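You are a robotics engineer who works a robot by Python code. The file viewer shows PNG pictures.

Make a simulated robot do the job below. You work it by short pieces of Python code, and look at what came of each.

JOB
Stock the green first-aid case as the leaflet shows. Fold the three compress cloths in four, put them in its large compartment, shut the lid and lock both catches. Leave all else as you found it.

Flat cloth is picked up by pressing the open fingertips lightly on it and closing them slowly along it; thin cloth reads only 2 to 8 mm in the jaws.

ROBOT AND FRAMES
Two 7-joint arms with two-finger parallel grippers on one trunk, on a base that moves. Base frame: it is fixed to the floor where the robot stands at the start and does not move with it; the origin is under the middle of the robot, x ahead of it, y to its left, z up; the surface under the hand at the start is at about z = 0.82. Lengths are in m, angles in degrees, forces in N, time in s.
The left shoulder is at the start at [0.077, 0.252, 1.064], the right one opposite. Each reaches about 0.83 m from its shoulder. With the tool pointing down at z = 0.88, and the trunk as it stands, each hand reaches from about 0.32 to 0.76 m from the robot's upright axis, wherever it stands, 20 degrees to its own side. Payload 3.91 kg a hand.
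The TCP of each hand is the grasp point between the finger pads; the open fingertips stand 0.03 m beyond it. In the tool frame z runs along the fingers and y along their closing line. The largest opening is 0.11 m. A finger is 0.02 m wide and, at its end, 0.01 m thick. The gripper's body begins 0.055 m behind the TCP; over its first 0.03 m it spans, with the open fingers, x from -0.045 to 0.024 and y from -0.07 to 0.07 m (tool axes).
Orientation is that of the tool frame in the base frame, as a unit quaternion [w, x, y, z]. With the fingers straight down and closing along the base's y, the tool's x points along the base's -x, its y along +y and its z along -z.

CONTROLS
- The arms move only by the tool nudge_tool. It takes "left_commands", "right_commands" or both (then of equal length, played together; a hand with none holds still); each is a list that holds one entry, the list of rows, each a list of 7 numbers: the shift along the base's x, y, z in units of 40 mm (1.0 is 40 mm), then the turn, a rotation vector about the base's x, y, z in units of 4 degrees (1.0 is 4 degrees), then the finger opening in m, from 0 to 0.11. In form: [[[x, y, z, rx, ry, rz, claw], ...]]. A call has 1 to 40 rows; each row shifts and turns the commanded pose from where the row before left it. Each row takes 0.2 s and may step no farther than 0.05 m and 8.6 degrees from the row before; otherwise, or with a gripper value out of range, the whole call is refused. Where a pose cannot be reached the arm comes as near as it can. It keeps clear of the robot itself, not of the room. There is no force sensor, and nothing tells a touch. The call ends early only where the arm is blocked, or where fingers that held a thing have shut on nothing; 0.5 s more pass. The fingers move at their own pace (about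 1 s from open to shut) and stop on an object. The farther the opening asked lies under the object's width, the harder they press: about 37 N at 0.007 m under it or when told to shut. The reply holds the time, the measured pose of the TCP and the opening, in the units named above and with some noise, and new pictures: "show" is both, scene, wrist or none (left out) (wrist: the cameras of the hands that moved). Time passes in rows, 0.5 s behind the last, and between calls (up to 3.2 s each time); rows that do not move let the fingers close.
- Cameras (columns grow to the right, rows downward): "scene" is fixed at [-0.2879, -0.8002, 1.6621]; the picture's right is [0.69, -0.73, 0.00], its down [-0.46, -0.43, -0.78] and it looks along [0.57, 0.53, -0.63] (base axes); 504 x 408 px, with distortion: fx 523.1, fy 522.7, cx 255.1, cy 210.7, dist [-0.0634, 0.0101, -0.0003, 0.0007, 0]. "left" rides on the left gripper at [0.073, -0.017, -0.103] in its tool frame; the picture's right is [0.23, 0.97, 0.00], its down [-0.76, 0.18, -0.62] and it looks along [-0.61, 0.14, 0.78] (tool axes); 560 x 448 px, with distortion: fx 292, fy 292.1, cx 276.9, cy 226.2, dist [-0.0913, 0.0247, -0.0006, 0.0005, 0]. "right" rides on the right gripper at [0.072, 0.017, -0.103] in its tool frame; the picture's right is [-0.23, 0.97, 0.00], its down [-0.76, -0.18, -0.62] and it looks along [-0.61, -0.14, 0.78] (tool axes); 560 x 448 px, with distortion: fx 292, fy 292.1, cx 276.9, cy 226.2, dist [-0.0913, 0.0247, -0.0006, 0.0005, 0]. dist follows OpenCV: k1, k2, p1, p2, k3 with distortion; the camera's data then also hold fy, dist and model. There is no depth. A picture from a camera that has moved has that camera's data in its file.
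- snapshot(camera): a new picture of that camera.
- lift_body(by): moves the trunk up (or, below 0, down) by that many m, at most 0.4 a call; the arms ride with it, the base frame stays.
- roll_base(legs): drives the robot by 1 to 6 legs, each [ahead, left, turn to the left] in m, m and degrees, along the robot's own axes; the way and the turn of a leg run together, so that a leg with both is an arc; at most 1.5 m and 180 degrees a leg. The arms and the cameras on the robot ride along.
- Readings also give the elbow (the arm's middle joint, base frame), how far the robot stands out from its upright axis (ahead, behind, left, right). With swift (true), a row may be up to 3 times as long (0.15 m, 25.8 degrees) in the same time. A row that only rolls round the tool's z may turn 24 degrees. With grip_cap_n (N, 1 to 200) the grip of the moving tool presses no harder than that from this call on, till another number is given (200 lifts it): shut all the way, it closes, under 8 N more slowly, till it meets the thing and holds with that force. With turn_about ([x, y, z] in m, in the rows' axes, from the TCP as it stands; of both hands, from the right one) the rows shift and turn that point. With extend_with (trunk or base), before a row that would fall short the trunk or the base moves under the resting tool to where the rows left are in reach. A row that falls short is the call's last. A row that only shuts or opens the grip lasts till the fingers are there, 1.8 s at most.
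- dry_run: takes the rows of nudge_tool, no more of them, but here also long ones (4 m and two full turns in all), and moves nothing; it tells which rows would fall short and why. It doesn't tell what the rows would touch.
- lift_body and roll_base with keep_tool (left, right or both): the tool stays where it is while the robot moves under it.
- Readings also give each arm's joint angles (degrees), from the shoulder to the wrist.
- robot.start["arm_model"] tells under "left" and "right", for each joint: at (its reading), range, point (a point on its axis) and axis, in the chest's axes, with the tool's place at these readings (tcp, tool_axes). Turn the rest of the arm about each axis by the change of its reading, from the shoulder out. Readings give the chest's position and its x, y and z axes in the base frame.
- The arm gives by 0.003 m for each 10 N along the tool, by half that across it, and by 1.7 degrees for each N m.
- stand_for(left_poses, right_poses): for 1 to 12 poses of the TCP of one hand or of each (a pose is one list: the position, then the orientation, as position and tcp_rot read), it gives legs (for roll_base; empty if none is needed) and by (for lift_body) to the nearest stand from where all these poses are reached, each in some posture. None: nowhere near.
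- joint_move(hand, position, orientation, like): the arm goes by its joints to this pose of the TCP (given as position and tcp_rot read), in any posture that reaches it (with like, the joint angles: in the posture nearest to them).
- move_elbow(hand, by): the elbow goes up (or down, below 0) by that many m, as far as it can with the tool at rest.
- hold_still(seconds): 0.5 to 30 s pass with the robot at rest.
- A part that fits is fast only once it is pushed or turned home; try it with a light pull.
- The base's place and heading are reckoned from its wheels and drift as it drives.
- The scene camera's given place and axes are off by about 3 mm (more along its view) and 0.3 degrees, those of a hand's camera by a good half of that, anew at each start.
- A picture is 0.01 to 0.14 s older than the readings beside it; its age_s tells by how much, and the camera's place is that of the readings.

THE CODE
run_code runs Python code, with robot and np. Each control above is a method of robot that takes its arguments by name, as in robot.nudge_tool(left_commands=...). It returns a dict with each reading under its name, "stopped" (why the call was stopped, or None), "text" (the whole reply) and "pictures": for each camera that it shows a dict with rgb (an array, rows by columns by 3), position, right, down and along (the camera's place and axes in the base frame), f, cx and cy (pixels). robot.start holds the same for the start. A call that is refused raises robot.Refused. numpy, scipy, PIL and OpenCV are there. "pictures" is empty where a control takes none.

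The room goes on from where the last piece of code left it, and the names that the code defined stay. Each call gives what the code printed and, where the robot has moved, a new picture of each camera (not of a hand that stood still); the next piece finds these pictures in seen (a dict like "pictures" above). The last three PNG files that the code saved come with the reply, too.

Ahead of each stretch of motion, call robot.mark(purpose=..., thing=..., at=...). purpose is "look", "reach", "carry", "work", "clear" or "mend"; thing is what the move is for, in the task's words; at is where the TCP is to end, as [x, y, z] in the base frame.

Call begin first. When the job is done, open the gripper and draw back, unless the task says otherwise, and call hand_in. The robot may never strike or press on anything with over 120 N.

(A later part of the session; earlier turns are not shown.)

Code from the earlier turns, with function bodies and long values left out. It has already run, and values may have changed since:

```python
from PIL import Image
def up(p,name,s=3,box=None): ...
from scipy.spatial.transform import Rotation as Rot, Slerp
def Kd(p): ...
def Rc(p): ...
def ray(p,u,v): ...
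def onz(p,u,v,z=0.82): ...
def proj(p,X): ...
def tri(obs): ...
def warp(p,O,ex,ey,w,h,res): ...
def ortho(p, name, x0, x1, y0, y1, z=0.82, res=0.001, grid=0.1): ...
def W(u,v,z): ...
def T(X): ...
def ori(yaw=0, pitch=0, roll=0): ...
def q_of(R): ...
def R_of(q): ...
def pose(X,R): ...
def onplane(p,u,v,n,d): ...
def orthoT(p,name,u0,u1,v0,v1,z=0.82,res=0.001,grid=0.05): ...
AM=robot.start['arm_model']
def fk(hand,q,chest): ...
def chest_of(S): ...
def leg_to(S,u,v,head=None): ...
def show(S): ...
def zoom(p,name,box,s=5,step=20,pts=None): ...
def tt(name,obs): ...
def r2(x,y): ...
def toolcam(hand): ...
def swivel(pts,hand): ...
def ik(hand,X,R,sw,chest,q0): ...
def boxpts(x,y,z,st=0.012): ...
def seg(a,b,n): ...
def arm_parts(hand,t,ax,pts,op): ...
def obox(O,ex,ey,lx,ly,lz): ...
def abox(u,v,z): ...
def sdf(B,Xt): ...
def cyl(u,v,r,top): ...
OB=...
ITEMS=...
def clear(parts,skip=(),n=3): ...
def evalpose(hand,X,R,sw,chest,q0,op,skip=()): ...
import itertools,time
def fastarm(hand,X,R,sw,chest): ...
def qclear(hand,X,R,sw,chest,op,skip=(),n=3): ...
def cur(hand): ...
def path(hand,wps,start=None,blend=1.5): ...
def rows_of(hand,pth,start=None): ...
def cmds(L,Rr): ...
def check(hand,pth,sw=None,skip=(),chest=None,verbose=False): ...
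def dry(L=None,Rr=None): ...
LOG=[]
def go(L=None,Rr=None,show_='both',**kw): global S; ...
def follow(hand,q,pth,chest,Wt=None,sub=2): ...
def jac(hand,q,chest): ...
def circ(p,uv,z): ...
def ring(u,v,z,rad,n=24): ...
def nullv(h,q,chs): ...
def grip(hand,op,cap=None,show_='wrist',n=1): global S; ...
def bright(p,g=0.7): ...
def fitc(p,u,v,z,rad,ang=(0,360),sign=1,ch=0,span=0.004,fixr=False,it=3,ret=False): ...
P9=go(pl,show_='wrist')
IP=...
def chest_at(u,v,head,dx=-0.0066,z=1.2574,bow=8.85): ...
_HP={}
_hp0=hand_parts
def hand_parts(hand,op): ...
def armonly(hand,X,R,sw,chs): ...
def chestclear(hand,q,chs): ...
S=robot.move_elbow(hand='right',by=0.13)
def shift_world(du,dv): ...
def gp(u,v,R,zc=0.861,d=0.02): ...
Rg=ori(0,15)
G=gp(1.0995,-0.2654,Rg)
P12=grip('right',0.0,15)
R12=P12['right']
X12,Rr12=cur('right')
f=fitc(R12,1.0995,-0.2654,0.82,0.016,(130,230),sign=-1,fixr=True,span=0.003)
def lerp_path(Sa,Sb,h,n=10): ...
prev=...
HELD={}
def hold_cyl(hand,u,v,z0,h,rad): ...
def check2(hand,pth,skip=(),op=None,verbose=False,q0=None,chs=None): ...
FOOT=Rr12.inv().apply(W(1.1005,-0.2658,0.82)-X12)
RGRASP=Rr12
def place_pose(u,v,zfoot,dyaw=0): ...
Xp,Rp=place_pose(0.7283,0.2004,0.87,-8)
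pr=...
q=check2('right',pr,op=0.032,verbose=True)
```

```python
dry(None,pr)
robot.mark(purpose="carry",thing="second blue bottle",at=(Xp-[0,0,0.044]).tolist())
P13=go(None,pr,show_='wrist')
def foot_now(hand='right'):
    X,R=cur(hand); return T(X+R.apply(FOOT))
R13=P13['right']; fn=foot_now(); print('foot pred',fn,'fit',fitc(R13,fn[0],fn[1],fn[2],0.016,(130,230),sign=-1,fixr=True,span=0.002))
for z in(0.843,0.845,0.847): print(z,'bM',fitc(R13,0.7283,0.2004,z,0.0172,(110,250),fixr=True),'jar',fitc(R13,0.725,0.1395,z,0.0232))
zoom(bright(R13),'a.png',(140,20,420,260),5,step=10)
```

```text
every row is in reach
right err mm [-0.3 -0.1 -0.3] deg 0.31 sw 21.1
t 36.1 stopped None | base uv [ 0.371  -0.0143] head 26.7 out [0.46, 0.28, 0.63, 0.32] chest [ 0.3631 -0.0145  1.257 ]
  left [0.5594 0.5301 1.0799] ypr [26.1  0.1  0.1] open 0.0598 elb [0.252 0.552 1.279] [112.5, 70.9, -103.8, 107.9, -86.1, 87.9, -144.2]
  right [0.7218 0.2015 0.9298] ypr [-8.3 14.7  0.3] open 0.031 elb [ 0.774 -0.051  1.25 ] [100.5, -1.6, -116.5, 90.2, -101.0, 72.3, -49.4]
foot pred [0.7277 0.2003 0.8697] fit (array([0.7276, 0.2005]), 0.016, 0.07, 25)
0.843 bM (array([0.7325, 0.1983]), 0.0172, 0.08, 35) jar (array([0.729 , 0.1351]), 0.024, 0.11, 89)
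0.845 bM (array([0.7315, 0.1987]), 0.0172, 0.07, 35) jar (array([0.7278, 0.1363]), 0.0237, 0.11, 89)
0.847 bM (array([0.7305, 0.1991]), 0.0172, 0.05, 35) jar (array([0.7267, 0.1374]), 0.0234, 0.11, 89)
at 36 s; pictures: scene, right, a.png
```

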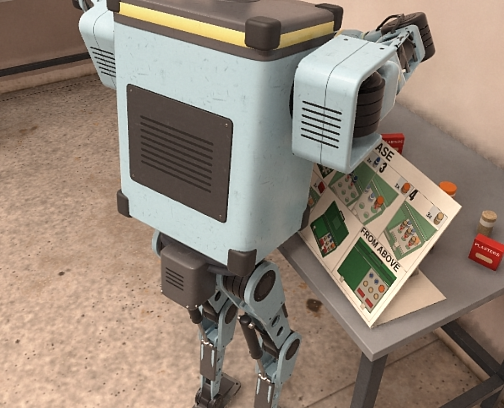

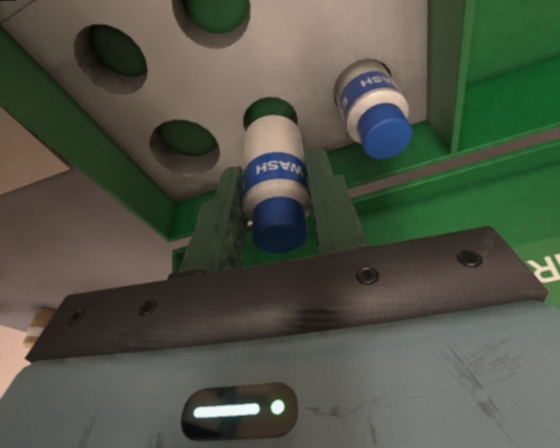

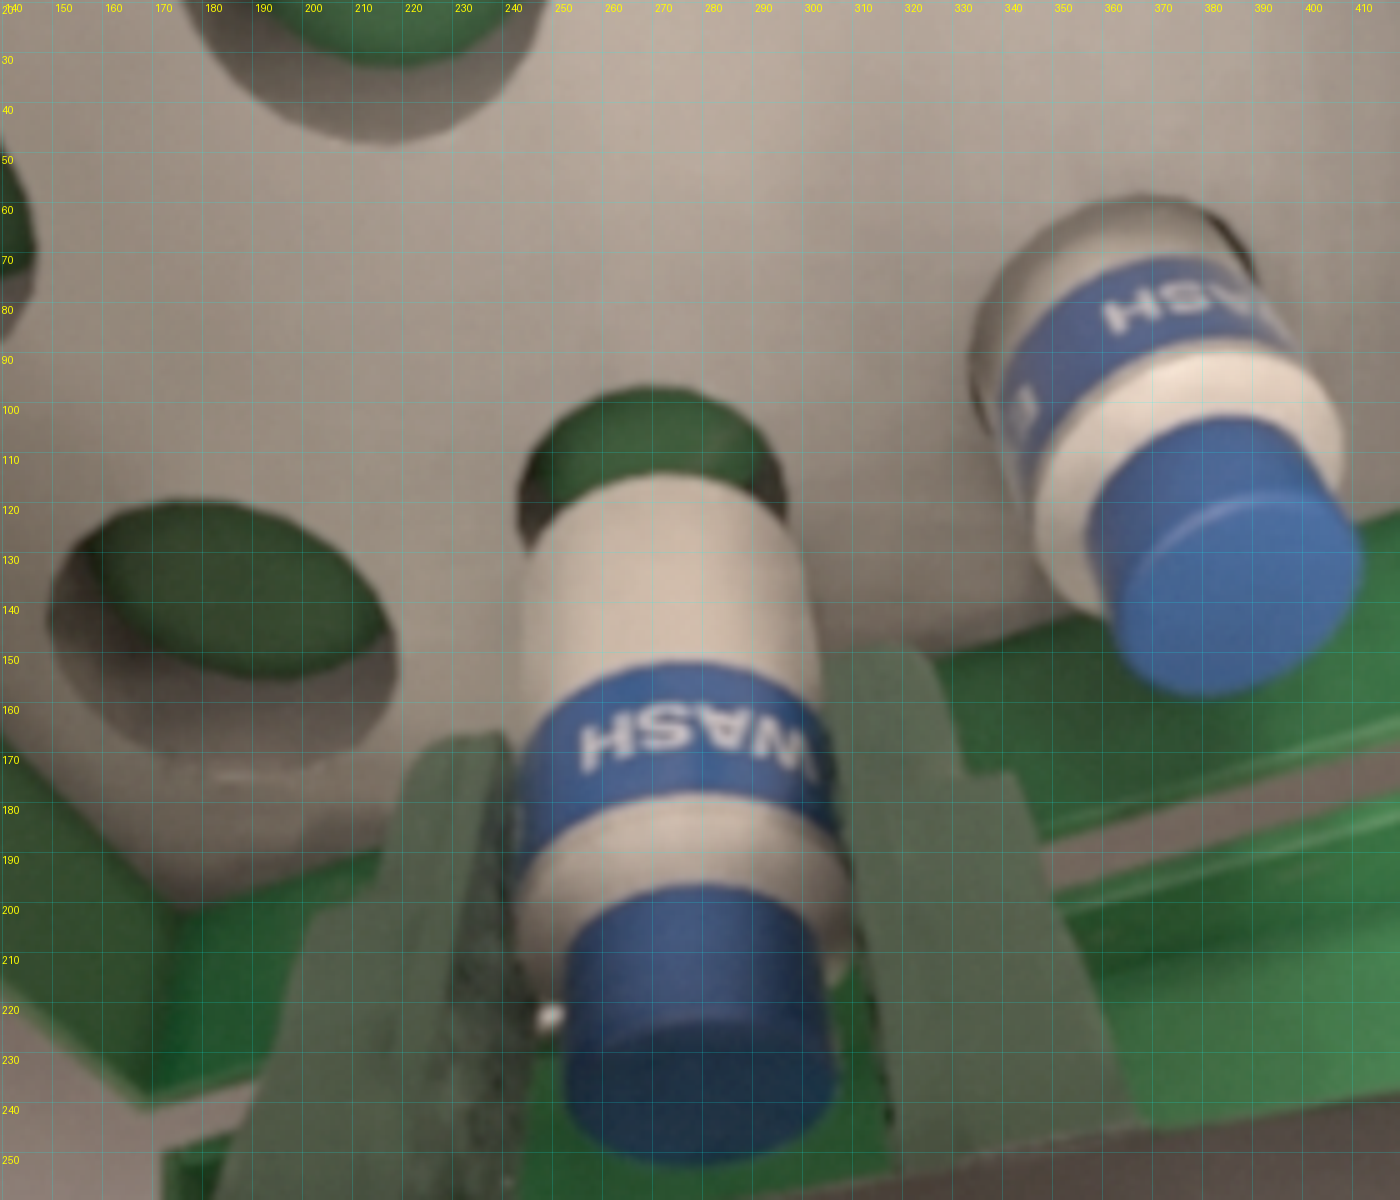

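```python
L9=P9['left']
HP={k:fitc(L9,u,v,0.8455,rd) for k,(u,v,rd) in dict(bM=(0.7287,0.2047,0.017),jar=(0.725,0.144,0.023),mL=(0.659,0.263,0.018),mM=(0.66,0.203,0.018),mR=(0.66,0.143,0.018)).items()}; print(HP)
for z in(0.847,0.849,0.851): print(z,'mR',fitc(R13,0.662,0.138,z,0.018),'jar',fitc(R13,0.726,0.138,z,0.0232),'bL',fitc(R13,0.729,0.259,z,0.0172,(130,230),sign=0,fixr=True,span=0.002),'bM',fitc(R13,0.7295,0.1995,z,0.0172,(110,250),fixr=True))
f=fitc(R12,1.0975,-0.2658,0.824,0.016,(130,230),sign=-1,fixr=True,span=0.002); print(f, fitc(R12,1.0975,-0.2658,0.824,0.016,(110,250),sign=-1,span=0.002))
FOOT=Rr12.inv().apply(W(*f[0],0.824)-X12)
Xp,Rp=place_pose(0.7295,0.1995,0.855,-8)
P14=go(None,path('right',[(Xp,Rp,0,0.015)]),show_='wrist'); R14=P14['right']; fn=foot_now(); print(fn)
for z in(0.847,0.849,0.851): print(z,'bM',fitc(R14,0.7295,0.1995,z,0.0172,(130,230),fixr=True,span=0.0015),'jar',fitc(R14,0.726,0.138,z,0.0232))
zoom(bright(R14),'a.png',(200,80,360,260),6,step=10)
```

```text
{'bM': (array([0.7287, 0.2041]), 0.0171, 0.07, 85), 'jar': (array([0.7252, 0.1436]), 0.0231, 0.08, 89), 'mL': (array([0.6596, 0.2621]), 0.0181, 0.07, 90), 'mM': (array([0.6601, 0.2015]), 0.0181, 0.05, 90), 'mR': (array([0.6607, 0.141 ]), 0.0182, 0.05, 65)}
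0.847 mR (array([0.661 , 0.1353]), 0.0184, 0.07, 90) jar (array([0.7267, 0.1374]), 0.0234, 0.11, 89) bL (array([0.7302, 0.2587]), 0.0172, 0.07, 25) bM (array([0.7305, 0.1991]), 0.0172, 0.05, 35)
0.849 mR (array([0.6606, 0.1365]), 0.0182, 0.07, 90) jar (array([0.7255, 0.1386]), 0.0232, 0.11, 89) bL (array([0.7292, 0.2583]), 0.0172, 0.07, 25) bM (array([0.7295, 0.1995]), 0.0172, 0.04, 35)
0.851 mR (array([0.6602, 0.1376]), 0.018, 0.07, 90) jar (array([0.7243, 0.1397]), 0.0229, 0.11, 89) bL (array([0.7282, 0.258 ]), 0.0172, 0.05, 25) bM (array([0.7285, 0.1999]), 0.0172, 0.07, 35)
(array([ 1.098 , -0.2653]), 0.016, 0.04, 25) (array([ 1.0981, -0.2653]), 0.016, 0.04, 35)
right err mm [-0.2 -0.3 -0. ] deg 0.37 sw 21.4
t 37.0 stopped None | base uv [ 0.371  -0.0143] head 26.7 out [0.46, 0.28, 0.63, 0.32] chest [ 0.3631 -0.0145  1.2569]
  left [0.5593 0.5301 1.0797] ypr [26.1  0.   0.1] open 0.0598 elb [0.252 0.552 1.279] [112.5, 70.9, -103.8, 107.9, -86.1, 87.9, -144.2]
  right [0.7256 0.1994 0.9111] ypr [-7.9 15.2  0.2] open 0.031 elb [ 0.773 -0.049  1.239] [98.7, -2.0, -118.1, 88.7, -102.7, 71.1, -49.8]
[0.7295 0.1989 0.855 ]
0.847 bM (array([0.7308, 0.1993]), 0.0172, 0.04, 25) jar (array([0.7269, 0.1375]), 0.0235, 0.11, 89)
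0.849 bM (array([0.7297, 0.1998]), 0.0172, 0.04, 25) jar (array([0.7256, 0.1388]), 0.0231, 0.11, 89)
0.851 bM (array([0.7286, 0.2002]), 0.0172, 0.04, 25) jar (array([0.7242, 0.1401]), 0.0228, 0.11, 89)
at 37 s; pictures: scene, right, a.png
```

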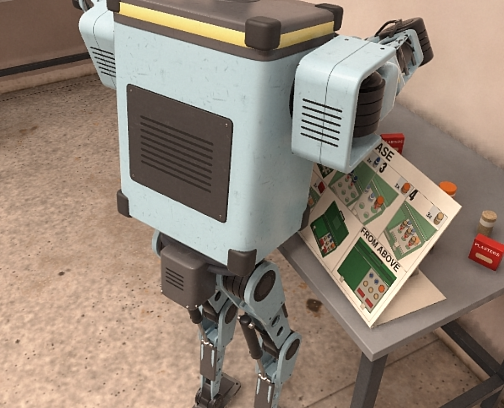

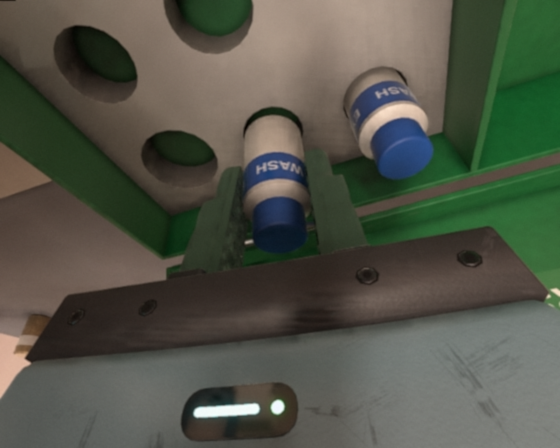

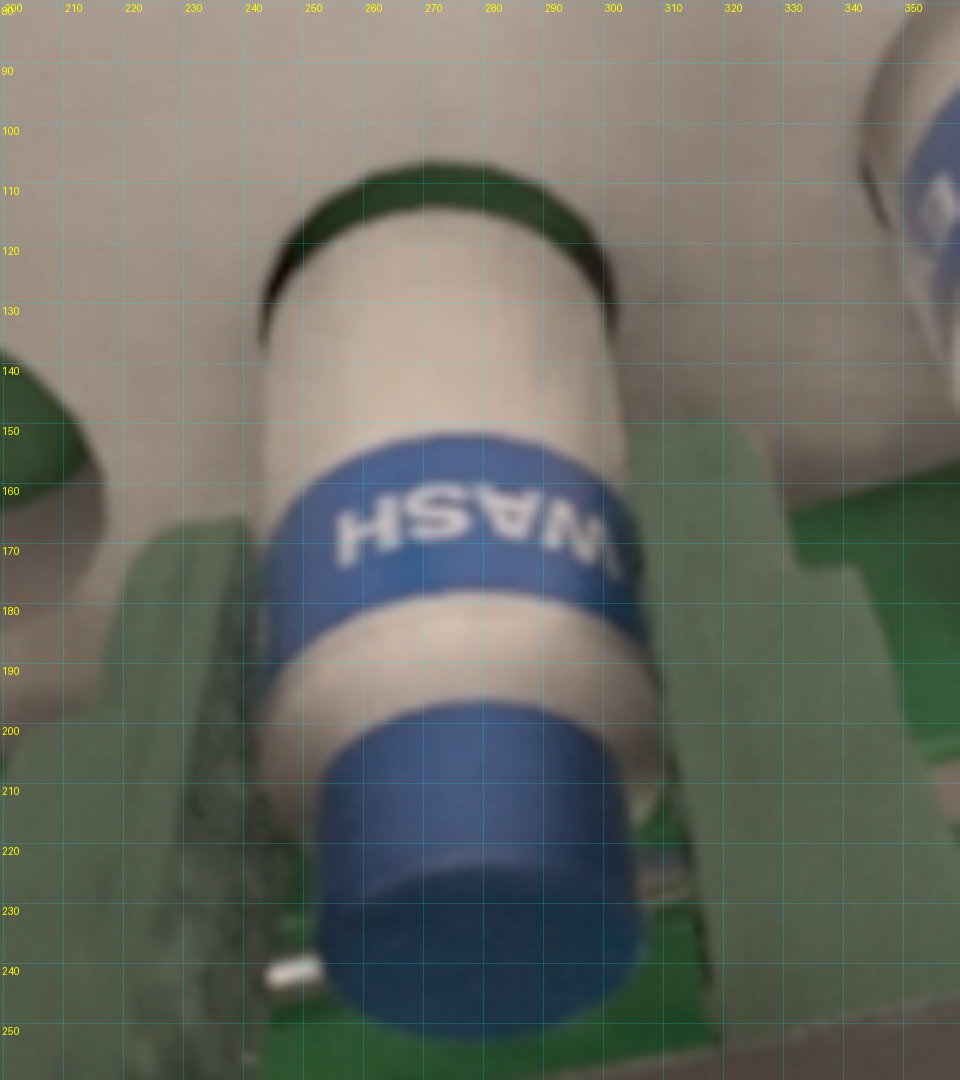

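```python
Xp,Rp=place_pose(0.7297,0.1998,0.8295,-8)
P15=go(None,path('right',[(Xp+[0,0,0.02],Rp,0,0.006),(Xp,Rp,0,0.008)],blend=1),show_='wrist'); print(foot_now())
zoom(bright(P15['right']),'a.png',(200,80,460,260),5,step=10)
```

```text
right err mm [-0.4  0.7  2.1] deg 0.32 sw 21.0
t 38.3 stopped None | base uv [ 0.371  -0.0143] head 26.7 out [0.46, 0.28, 0.63, 0.32] chest [ 0.3629 -0.0148  1.257 ]
  left [0.5593 0.5299 1.0801] ypr [26.1  0.1  0.1] open 0.0598 elb [0.252 0.552 1.279] [112.5, 70.9, -103.8, 107.9, -86.1, 87.9, -144.2]
  right [0.7255 0.2008 0.8877] ypr [-8.4 14.8  0.3] open 0.031 elb [ 0.77  -0.046  1.222] [95.9, -2.8, -119.4, 86.0, -104.2, 69.5, -49.7]
[0.7291 0.2004 0.8316]
at 38 s; pictures: scene, right, a.png
```

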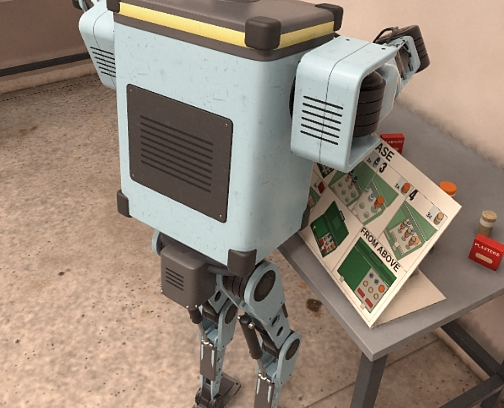

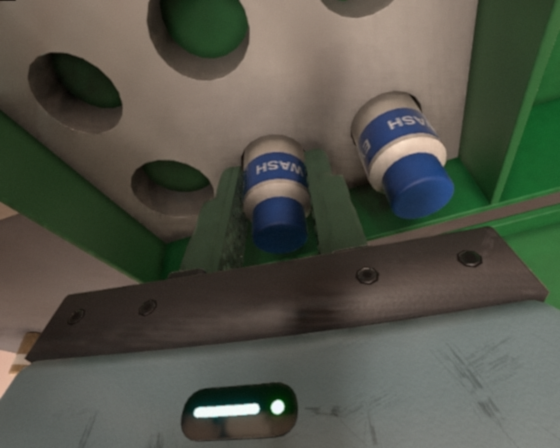

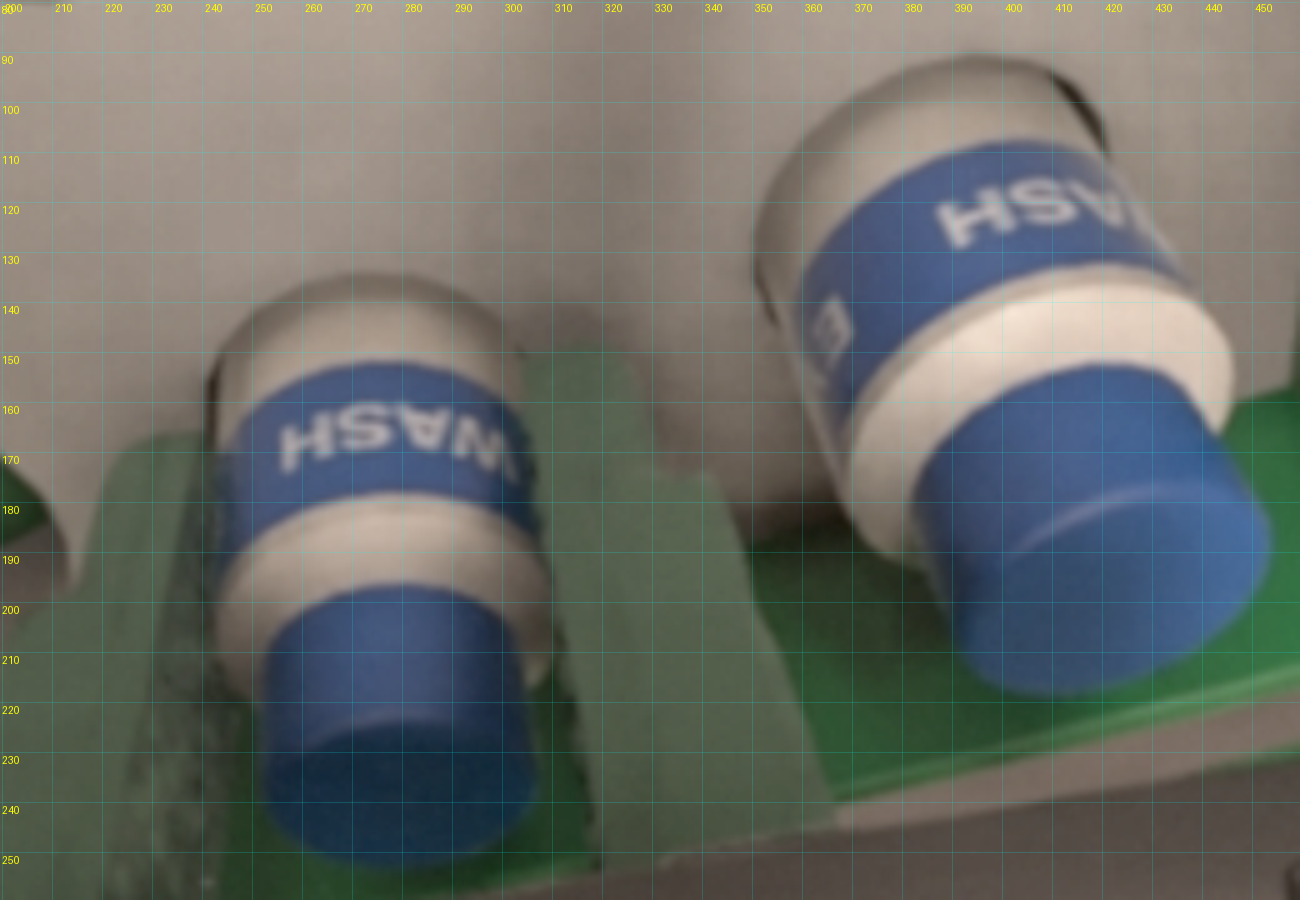

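```python
def toolframe(p,St,hand):
    p=dict(p); R=R_of(St[hand+'_tcp_rot']).as_matrix(); X=np.array(St[hand+'_position'])
    p['position']=R.T@(np.array(p['position'])-X)
    for k in('right','down','along'): p[k]=R.T@np.array(p[k])
    return p
pc=toolframe(P15['right'],S,'right')
for uv in[(305,150),(322,149),(327,155),(332,174),(342,174),(350,200),(367,242),(319,252)]:
    print(uv,onplane(pc,*uv,np.array([1.,0,0]),0.010))
orthoT(bright(R13),'a.png',0.62,0.80,0.07,0.32,0.884,0.0002,0.01)
```

```text
(305, 150) [0.01   0.0169 0.0343]
(322, 149) [0.01   0.0251 0.0313]
(327, 155) [0.01   0.0266 0.0237]
(332, 174) [0.01   0.0262 0.0052]
(342, 174) [0.01   0.0301 0.0036]
(350, 200) [ 0.01    0.0296 -0.0158]
(367, 242) [ 0.01    0.0302 -0.0388]
(319, 252) [ 0.01    0.0155 -0.0396]
at 38 s; pictures: a.png
```

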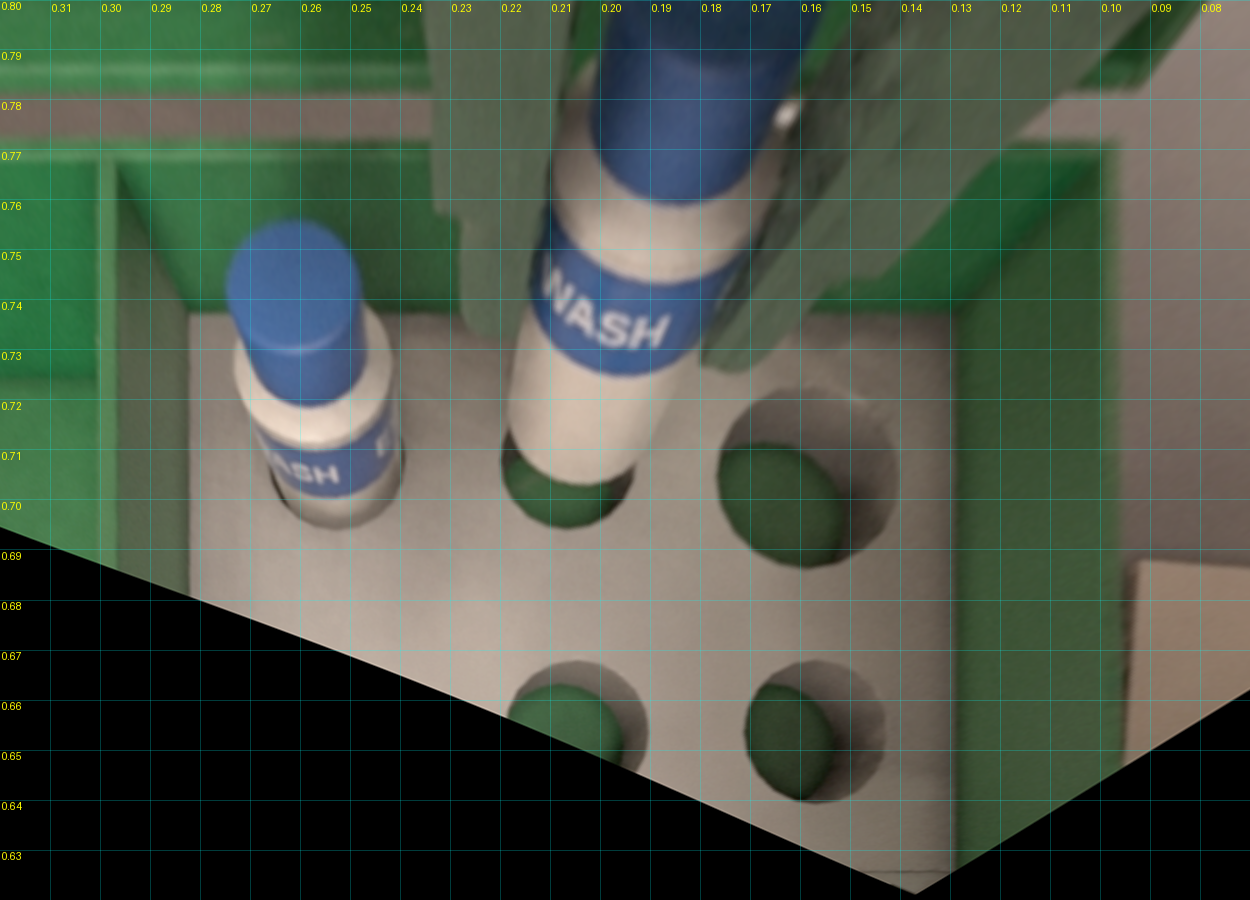

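```python
_hp1=_hp0
def _hp0(hand,op):
    d=_hp1(hand,op)
    f=np.vstack([boxpts((-0.01,0.01),(op/2,op/2+0.0105),(0.004,0.03),0.008),boxpts((-0.011,0.011),(op/2,op/2+0.0145),(-0.055,0.004),0.008)])
    d['fing']=np.vstack([f,f*[1,-1,1]]); return d
_HP.clear()
OB['wallR']=abox((0.551,0.772),(0.0955,0.100),(0.8,0.881)); OB['div']=abox((0.551,0.772),(0.296,0.301),(0.8,0.879)); OB['wallB']=abox((0.768,0.772),(0.096,0.508),(0.8,0.881))
OB['lid']=obox([0.781,0.096,0.887],[0,1,0],[0.051,0,0.215],(0,0.412),(0,0.222),(0,0.04))
ITEMS['blueB']=cyl(0.7297,0.1998,0.016,0.895)
chs=chest_of(S)
for nm,uv,op in(('jar',(0.7255,0.1387),0.048),('mR',(0.6606,0.1365),0.038)):
  for sw in(21,35,50):
    res=[]
    for yaw,pit in itertools.product([0,-15,-25,-35,-45,-60,-75,-90],[10,15,20,25,30,35]):
        R=ori(yaw,pit); X=gp(*uv,R,0.869); pts=fastarm('right',X,R,sw,chs); parts=arm_parts('right',X,R.as_matrix(),pts,op); fg=parts.pop('fing')
        c=clear(parts,(),1)[0]; res.append((c[0],yaw,pit,c[1:],clear({'fing':fg},(),1)[0]))
    res.sort(reverse=True); print(nm,sw); [print('   ',x) for x in res[:4]]
```

```text
jar 21
    (0.022, -45, 35, ('body', 'blueB'), (-0.001, 'fing', 'blueB'))
    (0.022, -60, 35, ('body', 'blueB'), (0.001, 'fing', 'blueB'))
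    (0.021, -60, 30, ('body', 'lid'), (0.003, 'fing', 'blueB'))
    (0.02, -45, 30, ('shell', 'leaf'), (0.002, 'fing', 'blueB'))
jar 35
    (0.031, -35, 25, ('body', 'lid'), (0.002, 'fing', 'blueB'))
    (0.028, -25, 35, ('shell', 'leaf'), (0.001, 'fing', 'blueB'))
    (0.028, -25, 30, ('shell', 'leaf'), (0.001, 'fing', 'blueB'))
    (0.028, -35, 30, ('body', 'blueB'), (0.001, 'fing', 'blueB'))
jar 50
    (0.037, -15, 30, ('shell', 'leaf'), (0.002, 'fing', 'wallR'))
    (0.035, -25, 25, ('body', 'blueB'), (0.002, 'fing', 'blueB'))
    (0.034, -15, 25, ('shell', 'leaf'), (0.002, 'fing', 'wallR'))
    (0.033, -15, 20, ('shell', 'leaf'), (0.002, 'fing', 'wallR'))
mR 21
    (0.04, -60, 30, ('fore', 'leaf'), (0.01, 'fing', 'wallR'))
    (0.039, -60, 35, ('fore', 'leaf'), (0.01, 'fing', 'wallR'))
    (0.035, -45, 30, ('shell', 'leaf'), (0.006, 'fing', 'wallR'))
    (0.032, -90, 25, ('body', 'blueB'), (0.023, 'fing', 'wallR'))
mR 35
    (0.046, -45, 25, ('shell', 'leaf'), (0.006, 'fing', 'wallR'))
    (0.045, -60, 25, ('body', 'blueB'), (0.01, 'fing', 'wallR'))
    (0.045, -60, 20, ('shell', 'leaf'), (0.011, 'fing', 'wallR'))
    (0.044, -35, 25, ('shell', 'leaf'), (0.005, 'fing', 'wallR'))
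mR 50
    (0.051, -45, 25, ('body', 'catchR'), (0.006, 'fing', 'wallR'))
    (0.051, -45, 20, ('body', 'leaf'), (0.007, 'fing', 'wallR'))
    (0.05, -35, 20, ('body', 'leaf'), (0.005, 'fing', 'wallR'))
    (0.049, -25, 20, ('body', 'leaf'), (0.004, 'fing', 'wallR'))
at 38 s; pictures: none, as the robot has not moved
```

```python
robot.mark(purpose="clear",thing="second blue bottle",at=(Xp+[0,0,0.08]).tolist())
grip('right',0.039,show_='none'); HELD.clear()
Rg=ori(25,25); G=gp(*IP['jar'],Rg,0.864)
X,R=cur('right')
pr=path('right',[(X+[0,0,0.05],R,0.039,0.02),(W(0.71,0.185,1.04),ori(-8,18),0.05),(W(0.735,0.07,1.095),ori(0,20),0.06),(W(0.82,-0.05,1.08),ori(15,25),0.066),(G+W(-0.01,0,0.085),Rg,0.066,0.035)])
q=check2('right',pr,skip=('blueB','blueA'),verbose=True)
check2('right',path('right',[(G,Rg,0.066)],start=pr[-1][:2]),q0=q,op=0.066,skip=('jar',),verbose=True); dry(None,pr)
```

```text
t 38.8 stopped None | base uv [ 0.3711 -0.0143] head 26.7 out [0.46, 0.28, 0.63, 0.32] chest [ 0.3633 -0.0145  1.2569]
  left [0.5596 0.5301 1.0797] ypr [26.1  0.   0.1] open 0.0598 elb [0.252 0.552 1.279] [112.5, 70.9, -103.8, 107.9, -86.1, 87.9, -144.2]
  right [0.7263 0.2002 0.8853] ypr [-8.4 15.   0.5] open 0.0389 elb [ 0.77  -0.046  1.221] [95.8, -2.8, -119.7, 86.1, -104.8, 69.2, -49.3]
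0 [0.726 0.2   0.892] sw 21 [  97.   -2. -119.   87. -104.   70.  -49.] (0.02, 'fing', 'wallB') None
1 [0.726 0.2   0.909] sw 21 [  98.   -2. -118.   89. -103.   71.  -49.] (0.02, 'fing', 'wallB') None
2 [0.726 0.2   0.929] sw 21 [ 100.   -1. -117.   90. -101.   72.  -49.] (0.03, 'fing', 'wallB') None
3 [0.723 0.197 0.959] sw 22 [ 104.   -0. -115.   94. -100.   75.  -49.] (0.046, 'fing', 'lid') None
4 [0.717 0.191 0.996] sw 22 [ 108.    1. -112.   97.  -97.   78.  -48.] (0.06, 'fing', 'lid') None
5 [0.713 0.183 1.031] sw 23 [ 112.    2. -110.  101.  -94.   81.  -47.] (0.071, 'fing', 'lid') None
6 [0.716 0.157 1.054] sw 23 [ 115.    7. -109.  108.  -94.   81.  -48.] (0.074, 'fing', 'lid') None
7 [0.724 0.122 1.07 ] sw 23 [ 118.   13. -109.  115.  -94.   82.  -49.] (0.056, 'fing', 'leaf') None
8 [0.731 0.088 1.086] sw 23 [ 120.   19. -109.  122.  -94.   82.  -51.] (0.04, 'fing', 'leaf') None
9 [0.746 0.055 1.093] sw 23 [ 122.   26. -110.  127.  -96.   81.  -56.] (0.056, 'fing', 'leaf') None
10 [0.768 0.024 1.089] sw 22 [ 123.   34. -113.  131. -101.   80.  -62.] (0.048, 'fing', 'lid') None
11 [ 0.79  -0.008  1.085] sw 20 [ 124.   42. -116.  134. -105.   78.  -70.] (0.061, 'fing', 'lid') None
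12 [ 0.812 -0.038  1.08 ] sw 18 [ 125.   50. -119.  136. -110.   76.  -79.] (0.06, 'cam', 'leaf') None
13 [ 0.83  -0.062  1.065] sw 17 [ 124.   56. -122.  136. -114.   73.  -86.] (0.055, 'cam', 'leaf') None
14 [ 0.846 -0.081  1.042] sw 17 [ 122.   60. -125.  134. -118.   69.  -92.] (0.044, 'cam', 'leaf') None
15 [ 0.862 -0.1    1.019] sw 17 [ 120.   64. -128.  132. -122.   65.  -98.] (0.042, 'cam', 'leaf') None
16 [ 0.877 -0.119  0.996] sw 18 [ 118.   67. -130.  129. -124.   60. -104.] (0.058, 'cam', 'leaf') None
17 [ 0.892 -0.137  0.975] sw 19 [ 117.   70. -132.  125. -126.   55. -109.] (0.067, 'fing', 'jar') None
18 [ 0.897 -0.143  0.967] sw 19 [ 116.   70. -132.  124. -126.   53. -111.] (0.06, 'fing', 'jar') None
right rows 19 end sw 19 limit margins [45. 21. 15.  8. 38. 33. 61.] min clear [((0.02, 'fing', 'wallB'), 0), ((0.02, 'fing', 'wallB'), 1), ((0.03, 'fing', 'wallB'), 2)]
0 [ 0.898 -0.143  0.956] sw 21 [ 114.   69. -133.  123. -128.   52. -110.] (0.068, 'cam', 'leafstrut') None
1 [ 0.902 -0.143  0.925] sw 24 [ 110.   67. -133.  120. -132.   48. -106.] (0.054, 'cam', 'leafstrut') None
2 [ 0.906 -0.143  0.893] sw 27 [ 105.   64. -134.  116. -137.   45. -103.] (0.042, 'fing', 'table') None
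3 [ 0.907 -0.143  0.882] sw 28 [ 103.   63. -133.  114. -138.   44. -102.] (0.031, 'fing', 'table') None
right rows 4 end sw 28 limit margins [56. 78. 13. 21. 26. 63. 62.] min clear [((0.031, 'fing', 'table'), 3), ((0.042, 'fing', 'table'), 2), ((0.054, 'cam', 'leafstrut'), 1)]
every row is in reach
at 39 s; pictures: scene, right
```

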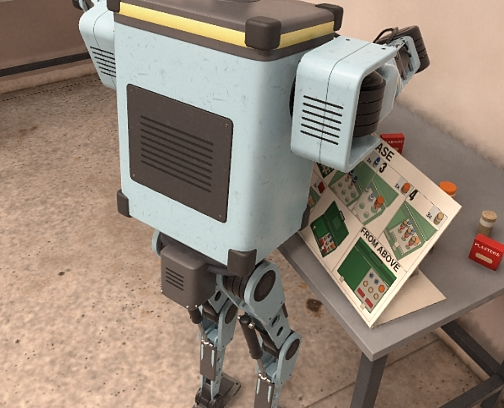

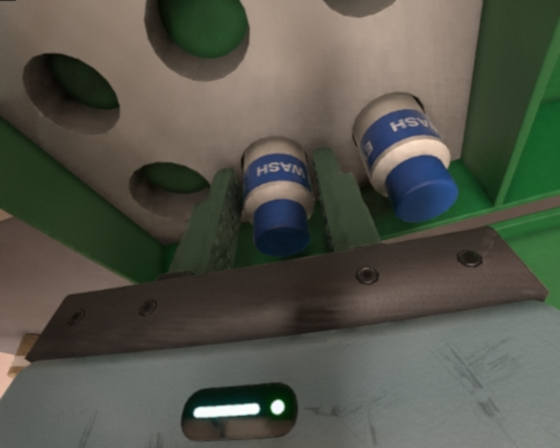

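```python
robot.mark(purpose="reach",thing="orange jar",at=G.tolist())
P16=go(None,pr,show_='wrist'); R16=P16['right']
ZT=0.824
print('foot',fitc(R16,*IP['jar'],ZT,0.022,(150,260),sign=-1,span=0.006))
for z in(0.876,0.879,0.882): print('top',z,fitc(R16,*IP['jar'],z,0.022,(-80,130),ch=[1,0,-1],sign=-1,span=0.007))
zoom(R16,'a.png',(200,0,360,160),6,step=10)
```

```text
right err mm [-0.5 -0.2  0.4] deg 0.24 sw 14.9
t 43.2 stopped None | base uv [ 0.371  -0.0143] head 26.7 out [0.46, 0.28, 0.63, 0.64] chest [ 0.3622 -0.0147  1.2575]
  left [0.5593 0.5302 1.0797] ypr [26.1  0.   0.1] open 0.0598 elb [0.252 0.552 1.28 ] [112.3, 70.8, -103.9, 107.7, -86.2, 87.7, -144.3]
  right [ 0.8964 -0.1433  0.9675] ypr [25.2 24.9  0.1] open 0.0671 elb [ 0.743 -0.453  1.255] [105.6, 72.5, -120.4, 123.8, -126.1, 56.5, -114.3]
foot (array([ 0.9189, -0.1372]), 0.0219, 0.05, 28)
top 0.876 (array([ 0.9167, -0.1378]), 0.0215, 0.05, 53)
top 0.879 (array([ 0.9143, -0.1385]), 0.0211, 0.05, 53)
top 0.882 (array([ 0.9118, -0.1392]), 0.0207, 0.06, 53)
at 43 s; pictures: scene, right, a.png
```

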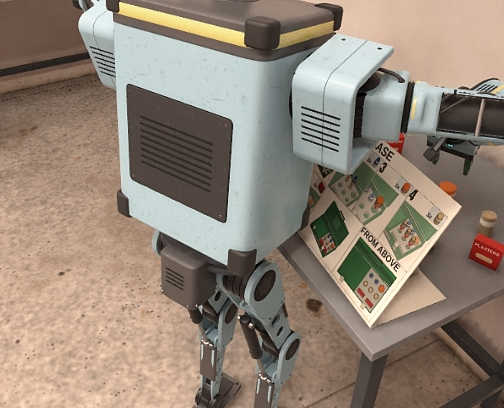

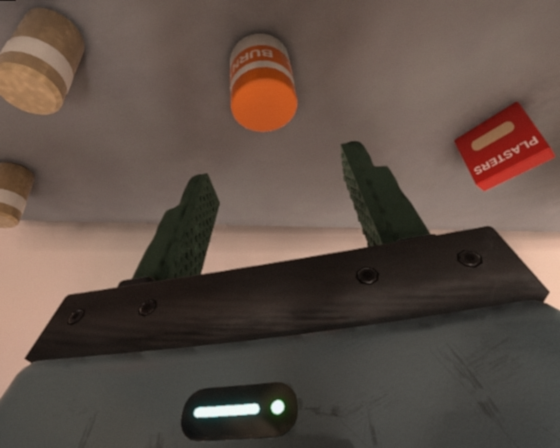

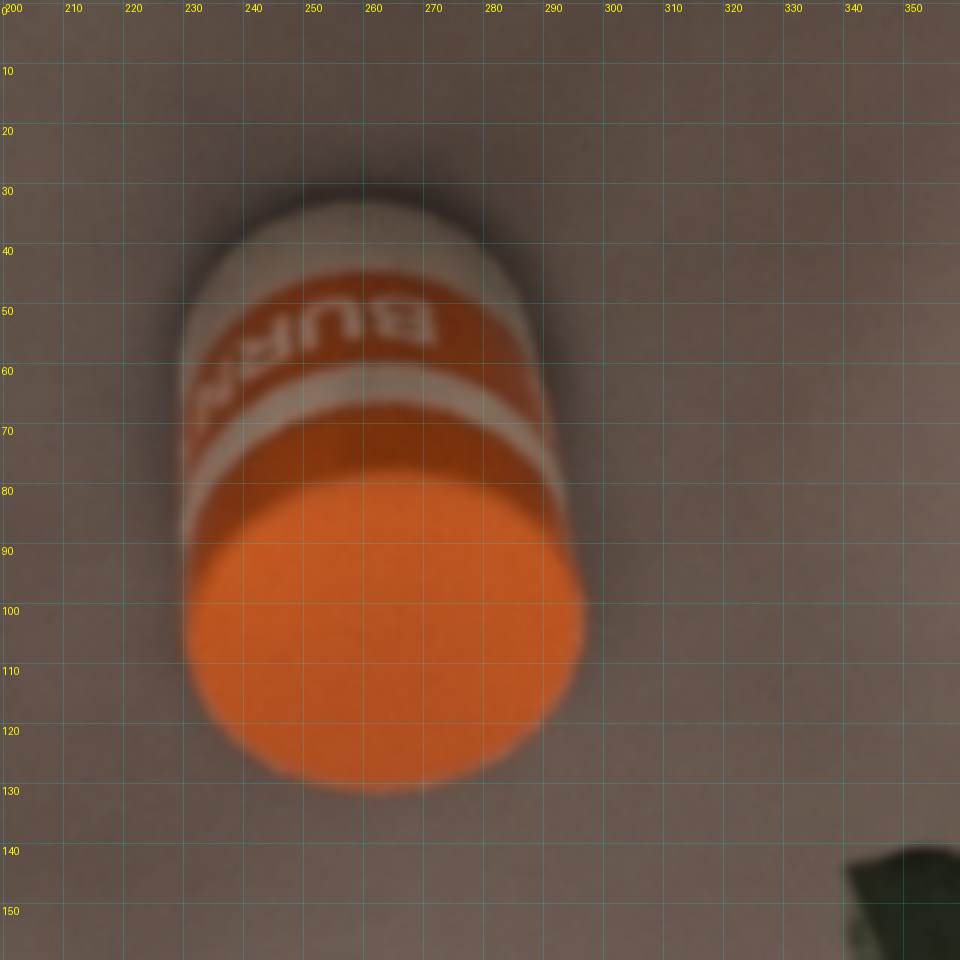

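```python
G=gp(0.9189,-0.1372,Rg,0.864)
pr=path('right',[(G+[0,0,0.04],Rg,0.064,0.03),(G,Rg,0.064,0.02)])
go(None,pr,show_='none'); P17=grip('right',0.0,15); R17=P17['right']; Xg,RGRASP=cur('right')
for z in (0.822,0.824,0.826): print(z,'foot',fitc(R17,0.919,-0.137,z,0.022,(150,260),sign=-1,span=0.003),fitc(R17,0.919,-0.137,z,0.022,(150,260),sign=-1,span=0.003,fixr=True),fitc(R16,0.919,-0.137,z,0.022,(150,260),sign=-1,span=0.003,fixr=True))
f=fitc(R17,0.919,-0.137,ZT,0.022,(150,260),sign=-1,span=0.003,fixr=True)
FOOT=RGRASP.inv().apply(W(*f[0],ZT)-Xg); del ITEMS['jar']; hold_cyl('right',*f[0],ZT,0.05,0.022)
Xp,Rp=place_pose(0.7255,0.1387,0.86,-60)
pr=path('right',[(Xg+[0,0,0.05],Rg,0,0.025),(W(0.86,-0.09,1.05),ori(12,25),0),(W(0.80,-0.02,1.10),ori(-5,25),0),(W(0.73,0.075,1.105),ori(-25,25),0),(W(0.71,0.14,1.06),Rp,0),(Xp+[0,0,0.05],Rp,0,0.035),(Xp,Rp,0,0.02)])
q=check2('right',pr,op=0.044,verbose=True)
check2('right',path('right',[(Xp-[0,0,0.029],Rp,0)],start=(Xp,Rp)),op=0.05,q0=q,verbose=True)
```

```text
right err mm [ 0.1  0.2 -0.1] deg 0.18 sw 22.4
t 44.9 stopped None | base uv [ 0.371  -0.0143] head 26.7 out [0.46, 0.28, 0.63, 0.62] chest [ 0.3626 -0.0148  1.2571]
  left [0.5593 0.53   1.0801] ypr [26.1  0.1  0.1] open 0.0598 elb [0.252 0.552 1.279] [112.5, 70.9, -103.8, 107.9, -86.1, 87.8, -144.2]
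  right [ 0.9113 -0.1406  0.882 ] ypr [25.  24.9  0.1] open 0.064 elb [ 0.767 -0.42   1.227] [95.0, 65.2, -123.1, 113.1, -136.4, 46.3, -106.9]
t 46.2 stopped None | base uv [ 0.371  -0.0143] head 26.7 out [0.46, 0.28, 0.63, 0.62] chest [ 0.3627 -0.0147  1.2571]
  left [0.5594 0.53   1.0798] ypr [26.1  0.1  0.1] open 0.0598 elb [0.252 0.552 1.279] [112.5, 70.9, -103.8, 107.8, -86.1, 87.8, -144.2]
  right [ 0.9114 -0.1404  0.882 ] ypr [25.  24.9  0.1] open 0.0429 elb [ 0.767 -0.42   1.227] [95.0, 65.2, -123.1, 113.1, -136.4, 46.3, -106.9]
0.822 foot (array([ 0.9211, -0.136 ]), 0.0221, 0.04, 28) (array([ 0.921 , -0.1361]), 0.022, 0.04, 28) (array([ 0.92  , -0.1369]), 0.022, 0.06, 28)
0.824 foot (array([ 0.9192, -0.1366]), 0.0217, 0.04, 28) (array([ 0.9195, -0.1365]), 0.022, 0.07, 28) (array([ 0.919 , -0.1372]), 0.022, 0.04, 28)
0.826 foot (array([ 0.9173, -0.1372]), 0.0214, 0.04, 28) (array([ 0.918 , -0.1369]), 0.022, 0.09, 28) (array([ 0.9179, -0.1374]), 0.022, 0.07, 28)
0 [ 0.911 -0.14   0.89 ] sw 22 [  96.   66. -123.  114. -135.   47. -108.] (0.039, 'fing', 'table') (0.103, 'held', 'roll2')
1 [ 0.911 -0.14   0.913] sw 20 [  99.   68. -123.  116. -132.   49. -110.] (0.06, 'cam', 'leafstrut') (0.103, 'held', 'roll2')
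2 [ 0.907 -0.136  0.94 ] sw 18 [ 102.   69. -121.  120. -129.   54. -110.] (0.064, 'cam', 'leafstrut') (0.107, 'held', 'roll2')
3 [ 0.894 -0.123  0.973] sw 15 [ 106.   68. -119.  124. -127.   61. -105.] (0.076, 'cam', 'leafstrut') (0.124, 'held', 'roll2')
4 [ 0.879 -0.109  1.006] sw 12 [ 109.   67. -117.  128. -124.   68. -100.] (0.057, 'cam', 'leaf') (0.15, 'held', 'roll2')
5 [ 0.864 -0.094  1.039] sw 11 [ 112.   64. -114.  131. -119.   74.  -93.] (0.053, 'cam', 'leaf') (0.14, 'held', 'leafstrut')
6 [ 0.844 -0.072  1.063] sw 11 [ 114.   58. -111.  133. -115.   81.  -83.] (0.057, 'cam', 'leaf') (0.125, 'held', 'leafstrut')
7 [ 0.822 -0.045  1.082] sw 12 [ 115.   51. -108.  133. -110.   87.  -71.] (0.062, 'cam', 'leaf') (0.113, 'held', 'leafstrut')
8 [ 0.799 -0.018  1.097] sw 13 [ 116.   43. -105.  132. -105.   92.  -59.] (0.072, 'cam', 'leaf') (0.093, 'held', 'lid')
9 [0.776 0.012 1.102] sw 14 [ 116.   34. -103.  129. -100.   95.  -48.] (0.06, 'fing', 'lid') (0.07, 'held', 'lid')
10 [0.753 0.044 1.103] sw 15 [ 115.   25. -102.  124.  -96.   98.  -38.] (0.05, 'fing', 'lid') (0.055, 'held', 'leaf')
11 [0.732 0.075 1.1  ] sw 15 [ 114.   18. -101.  119.  -93.  100.  -30.] (0.038, 'fing', 'leaf') (0.047, 'held', 'leaf')
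12 [0.72  0.107 1.083] sw 15 [ 111.   11. -102.  112.  -92.  100.  -25.] (0.049, 'fing', 'leaf') (0.062, 'held', 'leaf')
13 [0.713 0.134 1.059] sw 15 [ 108.    5. -103.  105.  -93.   99.  -21.] (0.066, 'fing', 'lid') (0.064, 'held', 'lid')
14 [0.713 0.141 1.027] sw 15 [ 105.    4. -106.  102.  -96.   97.  -20.] (0.058, 'fing', 'lid') (0.057, 'held', 'lid')
15 [0.716 0.143 0.992] sw 15 [ 102.    3. -109.  100.  -99.   94.  -20.] (0.047, 'fing', 'lid') (0.046, 'held', 'lid')
16 [0.718 0.144 0.963] sw 15 [  99.    2. -111.   98. -102.   92.  -20.] (0.038, 'fing', 'lid') (0.027, 'held', 'blueB')
17 [0.718 0.144 0.943] sw 15 [  97.    1. -113.   97. -103.   91.  -20.] (0.024, 'fing', 'blueB') (0.017, 'held', 'wallR')
18 [0.718 0.144 0.925] sw 15 [  96.    1. -114.   95. -105.   90.  -20.] (0.016, 'fing', 'blueB') (0.017, 'held', 'wallR')
19 [0.718 0.144 0.918] sw 15 [  95.    0. -115.   95. -106.   89.  -20.] (0.014, 'fing', 'blueB') (0.017, 'held', 'wallR')
right rows 20 end sw 15 limit margins [54. 23. 24. 11. 29. 15. 62.] min clear [((0.014, 'fing', 'blueB'), 19), ((0.016, 'fing', 'blueB'), 18), ((0.024, 'fing', 'blueB'), 17)]
0 [0.718 0.144 0.911] sw 15 [  94.    0. -115.   94. -106.   88.  -20.] (0.007, 'fing', 'wallR') (0.017, 'held', 'wallR')
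1 [0.718 0.144 0.896] sw 15 [  93.   -0. -116.   92. -107.   87.  -20.] (0.002, 'fing', 'wallR') (0.017, 'held', 'wallR')
2 [0.718 0.144 0.889] sw 15 [  92.   -1. -117.   92. -108.   87.  -20.] (0.001, 'fing', 'blueB') (0.017, 'held', 'wallR')
right rows 3 end sw 15 limit margins [ 76.  22.  30.  50.  56.  27. 152.] min clear [((0.001, 'fing', 'blueB'), 2), ((0.002, 'fing', 'wallR'), 1), ((0.007, 'fing', 'wallR'), 0)]
at 46 s; pictures: scene, right
```

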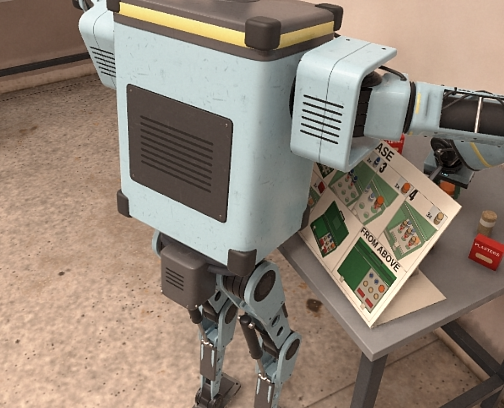

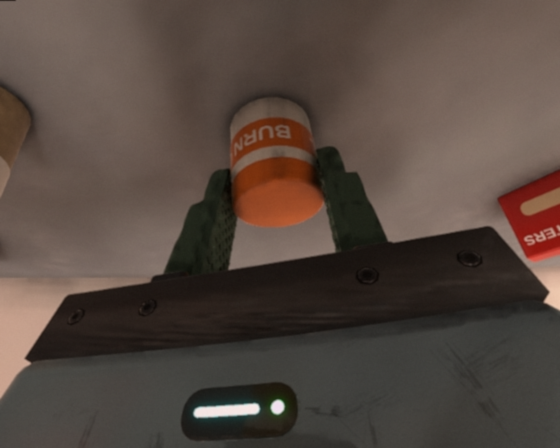

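```python
Xp,Rp=place_pose(0.7255,0.1387,0.86,-50)
pr=path('right',[(Xg+[0,0,0.05],Rg,0,0.025),(W(0.86,-0.09,1.05),ori(12,25),0),(W(0.80,-0.02,1.10),ori(-5,25),0),(W(0.735,0.075,1.105),ori(-20,25),0),(W(0.713,0.14,1.05),Rp,0),(W(0.715,0.142,1.02),Rp,0)])
check2('right',pr,op=0.044)
robot.mark(purpose="carry",thing="orange jar",at=(Xp-[0,0,0.029]).tolist())
go(None,pr,show_='none')
S=robot.move_elbow(hand='right',by=0.10); show(S); print(swivel(fk('right',S['right_joint angles'],chest_of(S))[2],'right'))
```

```text
right rows 16 end sw 15 limit margins [54. 28. 24. 11. 29. 17. 62.] min clear [((0.039, 'fing', 'table'), 0), ((0.043, 'fing', 'leaf'), 12), ((0.044, 'fing', 'leaf'), 11)]
right err mm [-0.1  0.6  0.4] deg 0.13 sw 14.6
t 49.9 stopped None | base uv [ 0.3711 -0.0144] head 26.7 out [0.46, 0.28, 0.63, 0.32] chest [ 0.3626 -0.0148  1.2572]
  left [0.5595 0.5299 1.08  ] ypr [26.1  0.1  0.1] open 0.0598 elb [0.252 0.552 1.28 ] [112.5, 70.9, -103.8, 107.8, -86.2, 87.8, -144.2]
  right [0.7149 0.1426 1.0204] ypr [-24.9  25.    0. ] open 0.0427 elb [ 0.79  -0.08   1.279] [104.5, 4.6, -106.1, 104.9, -100.5, 95.4, -28.0]
t 51.2 stopped None | base uv [ 0.371  -0.0143] head 26.7 out [0.46, 0.28, 0.63, 0.31] chest [ 0.3631 -0.0146  1.2571]
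  left [0.5596 0.5299 1.0793] ypr [26.1  0.   0.1] open 0.0598 elb [0.252 0.552 1.279] [112.5, 70.9, -103.8, 107.9, -86.1, 87.8, -144.2]
  right [0.7153 0.1422 1.0196] ypr [-24.8  25.   -0.1] open 0.0427 elb [ 0.739 -0.046  1.383] [125.1, -5.5, -125.6, 104.8, -82.9, 71.0, -27.5]
44.58620311411228
at 51 s; pictures: scene, right
```

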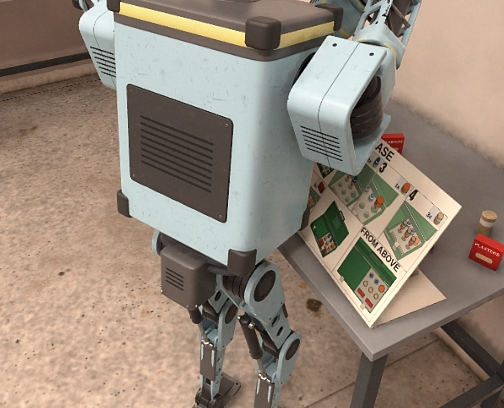

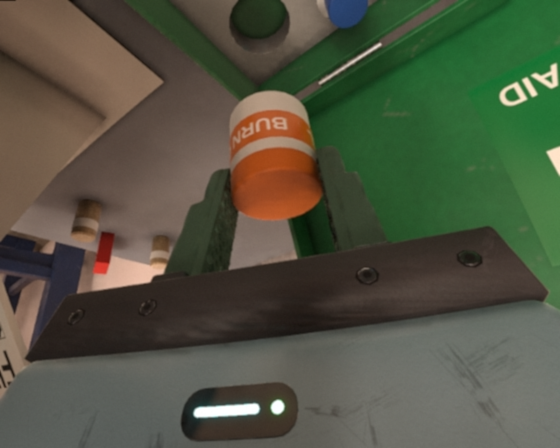

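```python
R18=robot.snapshot(camera='right')['pictures']['right']
a=zoom(bright(R17),None,(210,70,350,250),6,step=10); b=zoom(bright(R18),None,(210,70,350,250),6,step=10)
def side(ims,name):
    im=Image.new('RGB',(sum(i.width for i in ims),max(i.height for i in ims))); x=0
    for i in ims: im.paste(i,(x,0)); x+=i.width
    im.save(name)
side([a,b],'a.png')
```

```text
at 51 s; pictures: a.png
```

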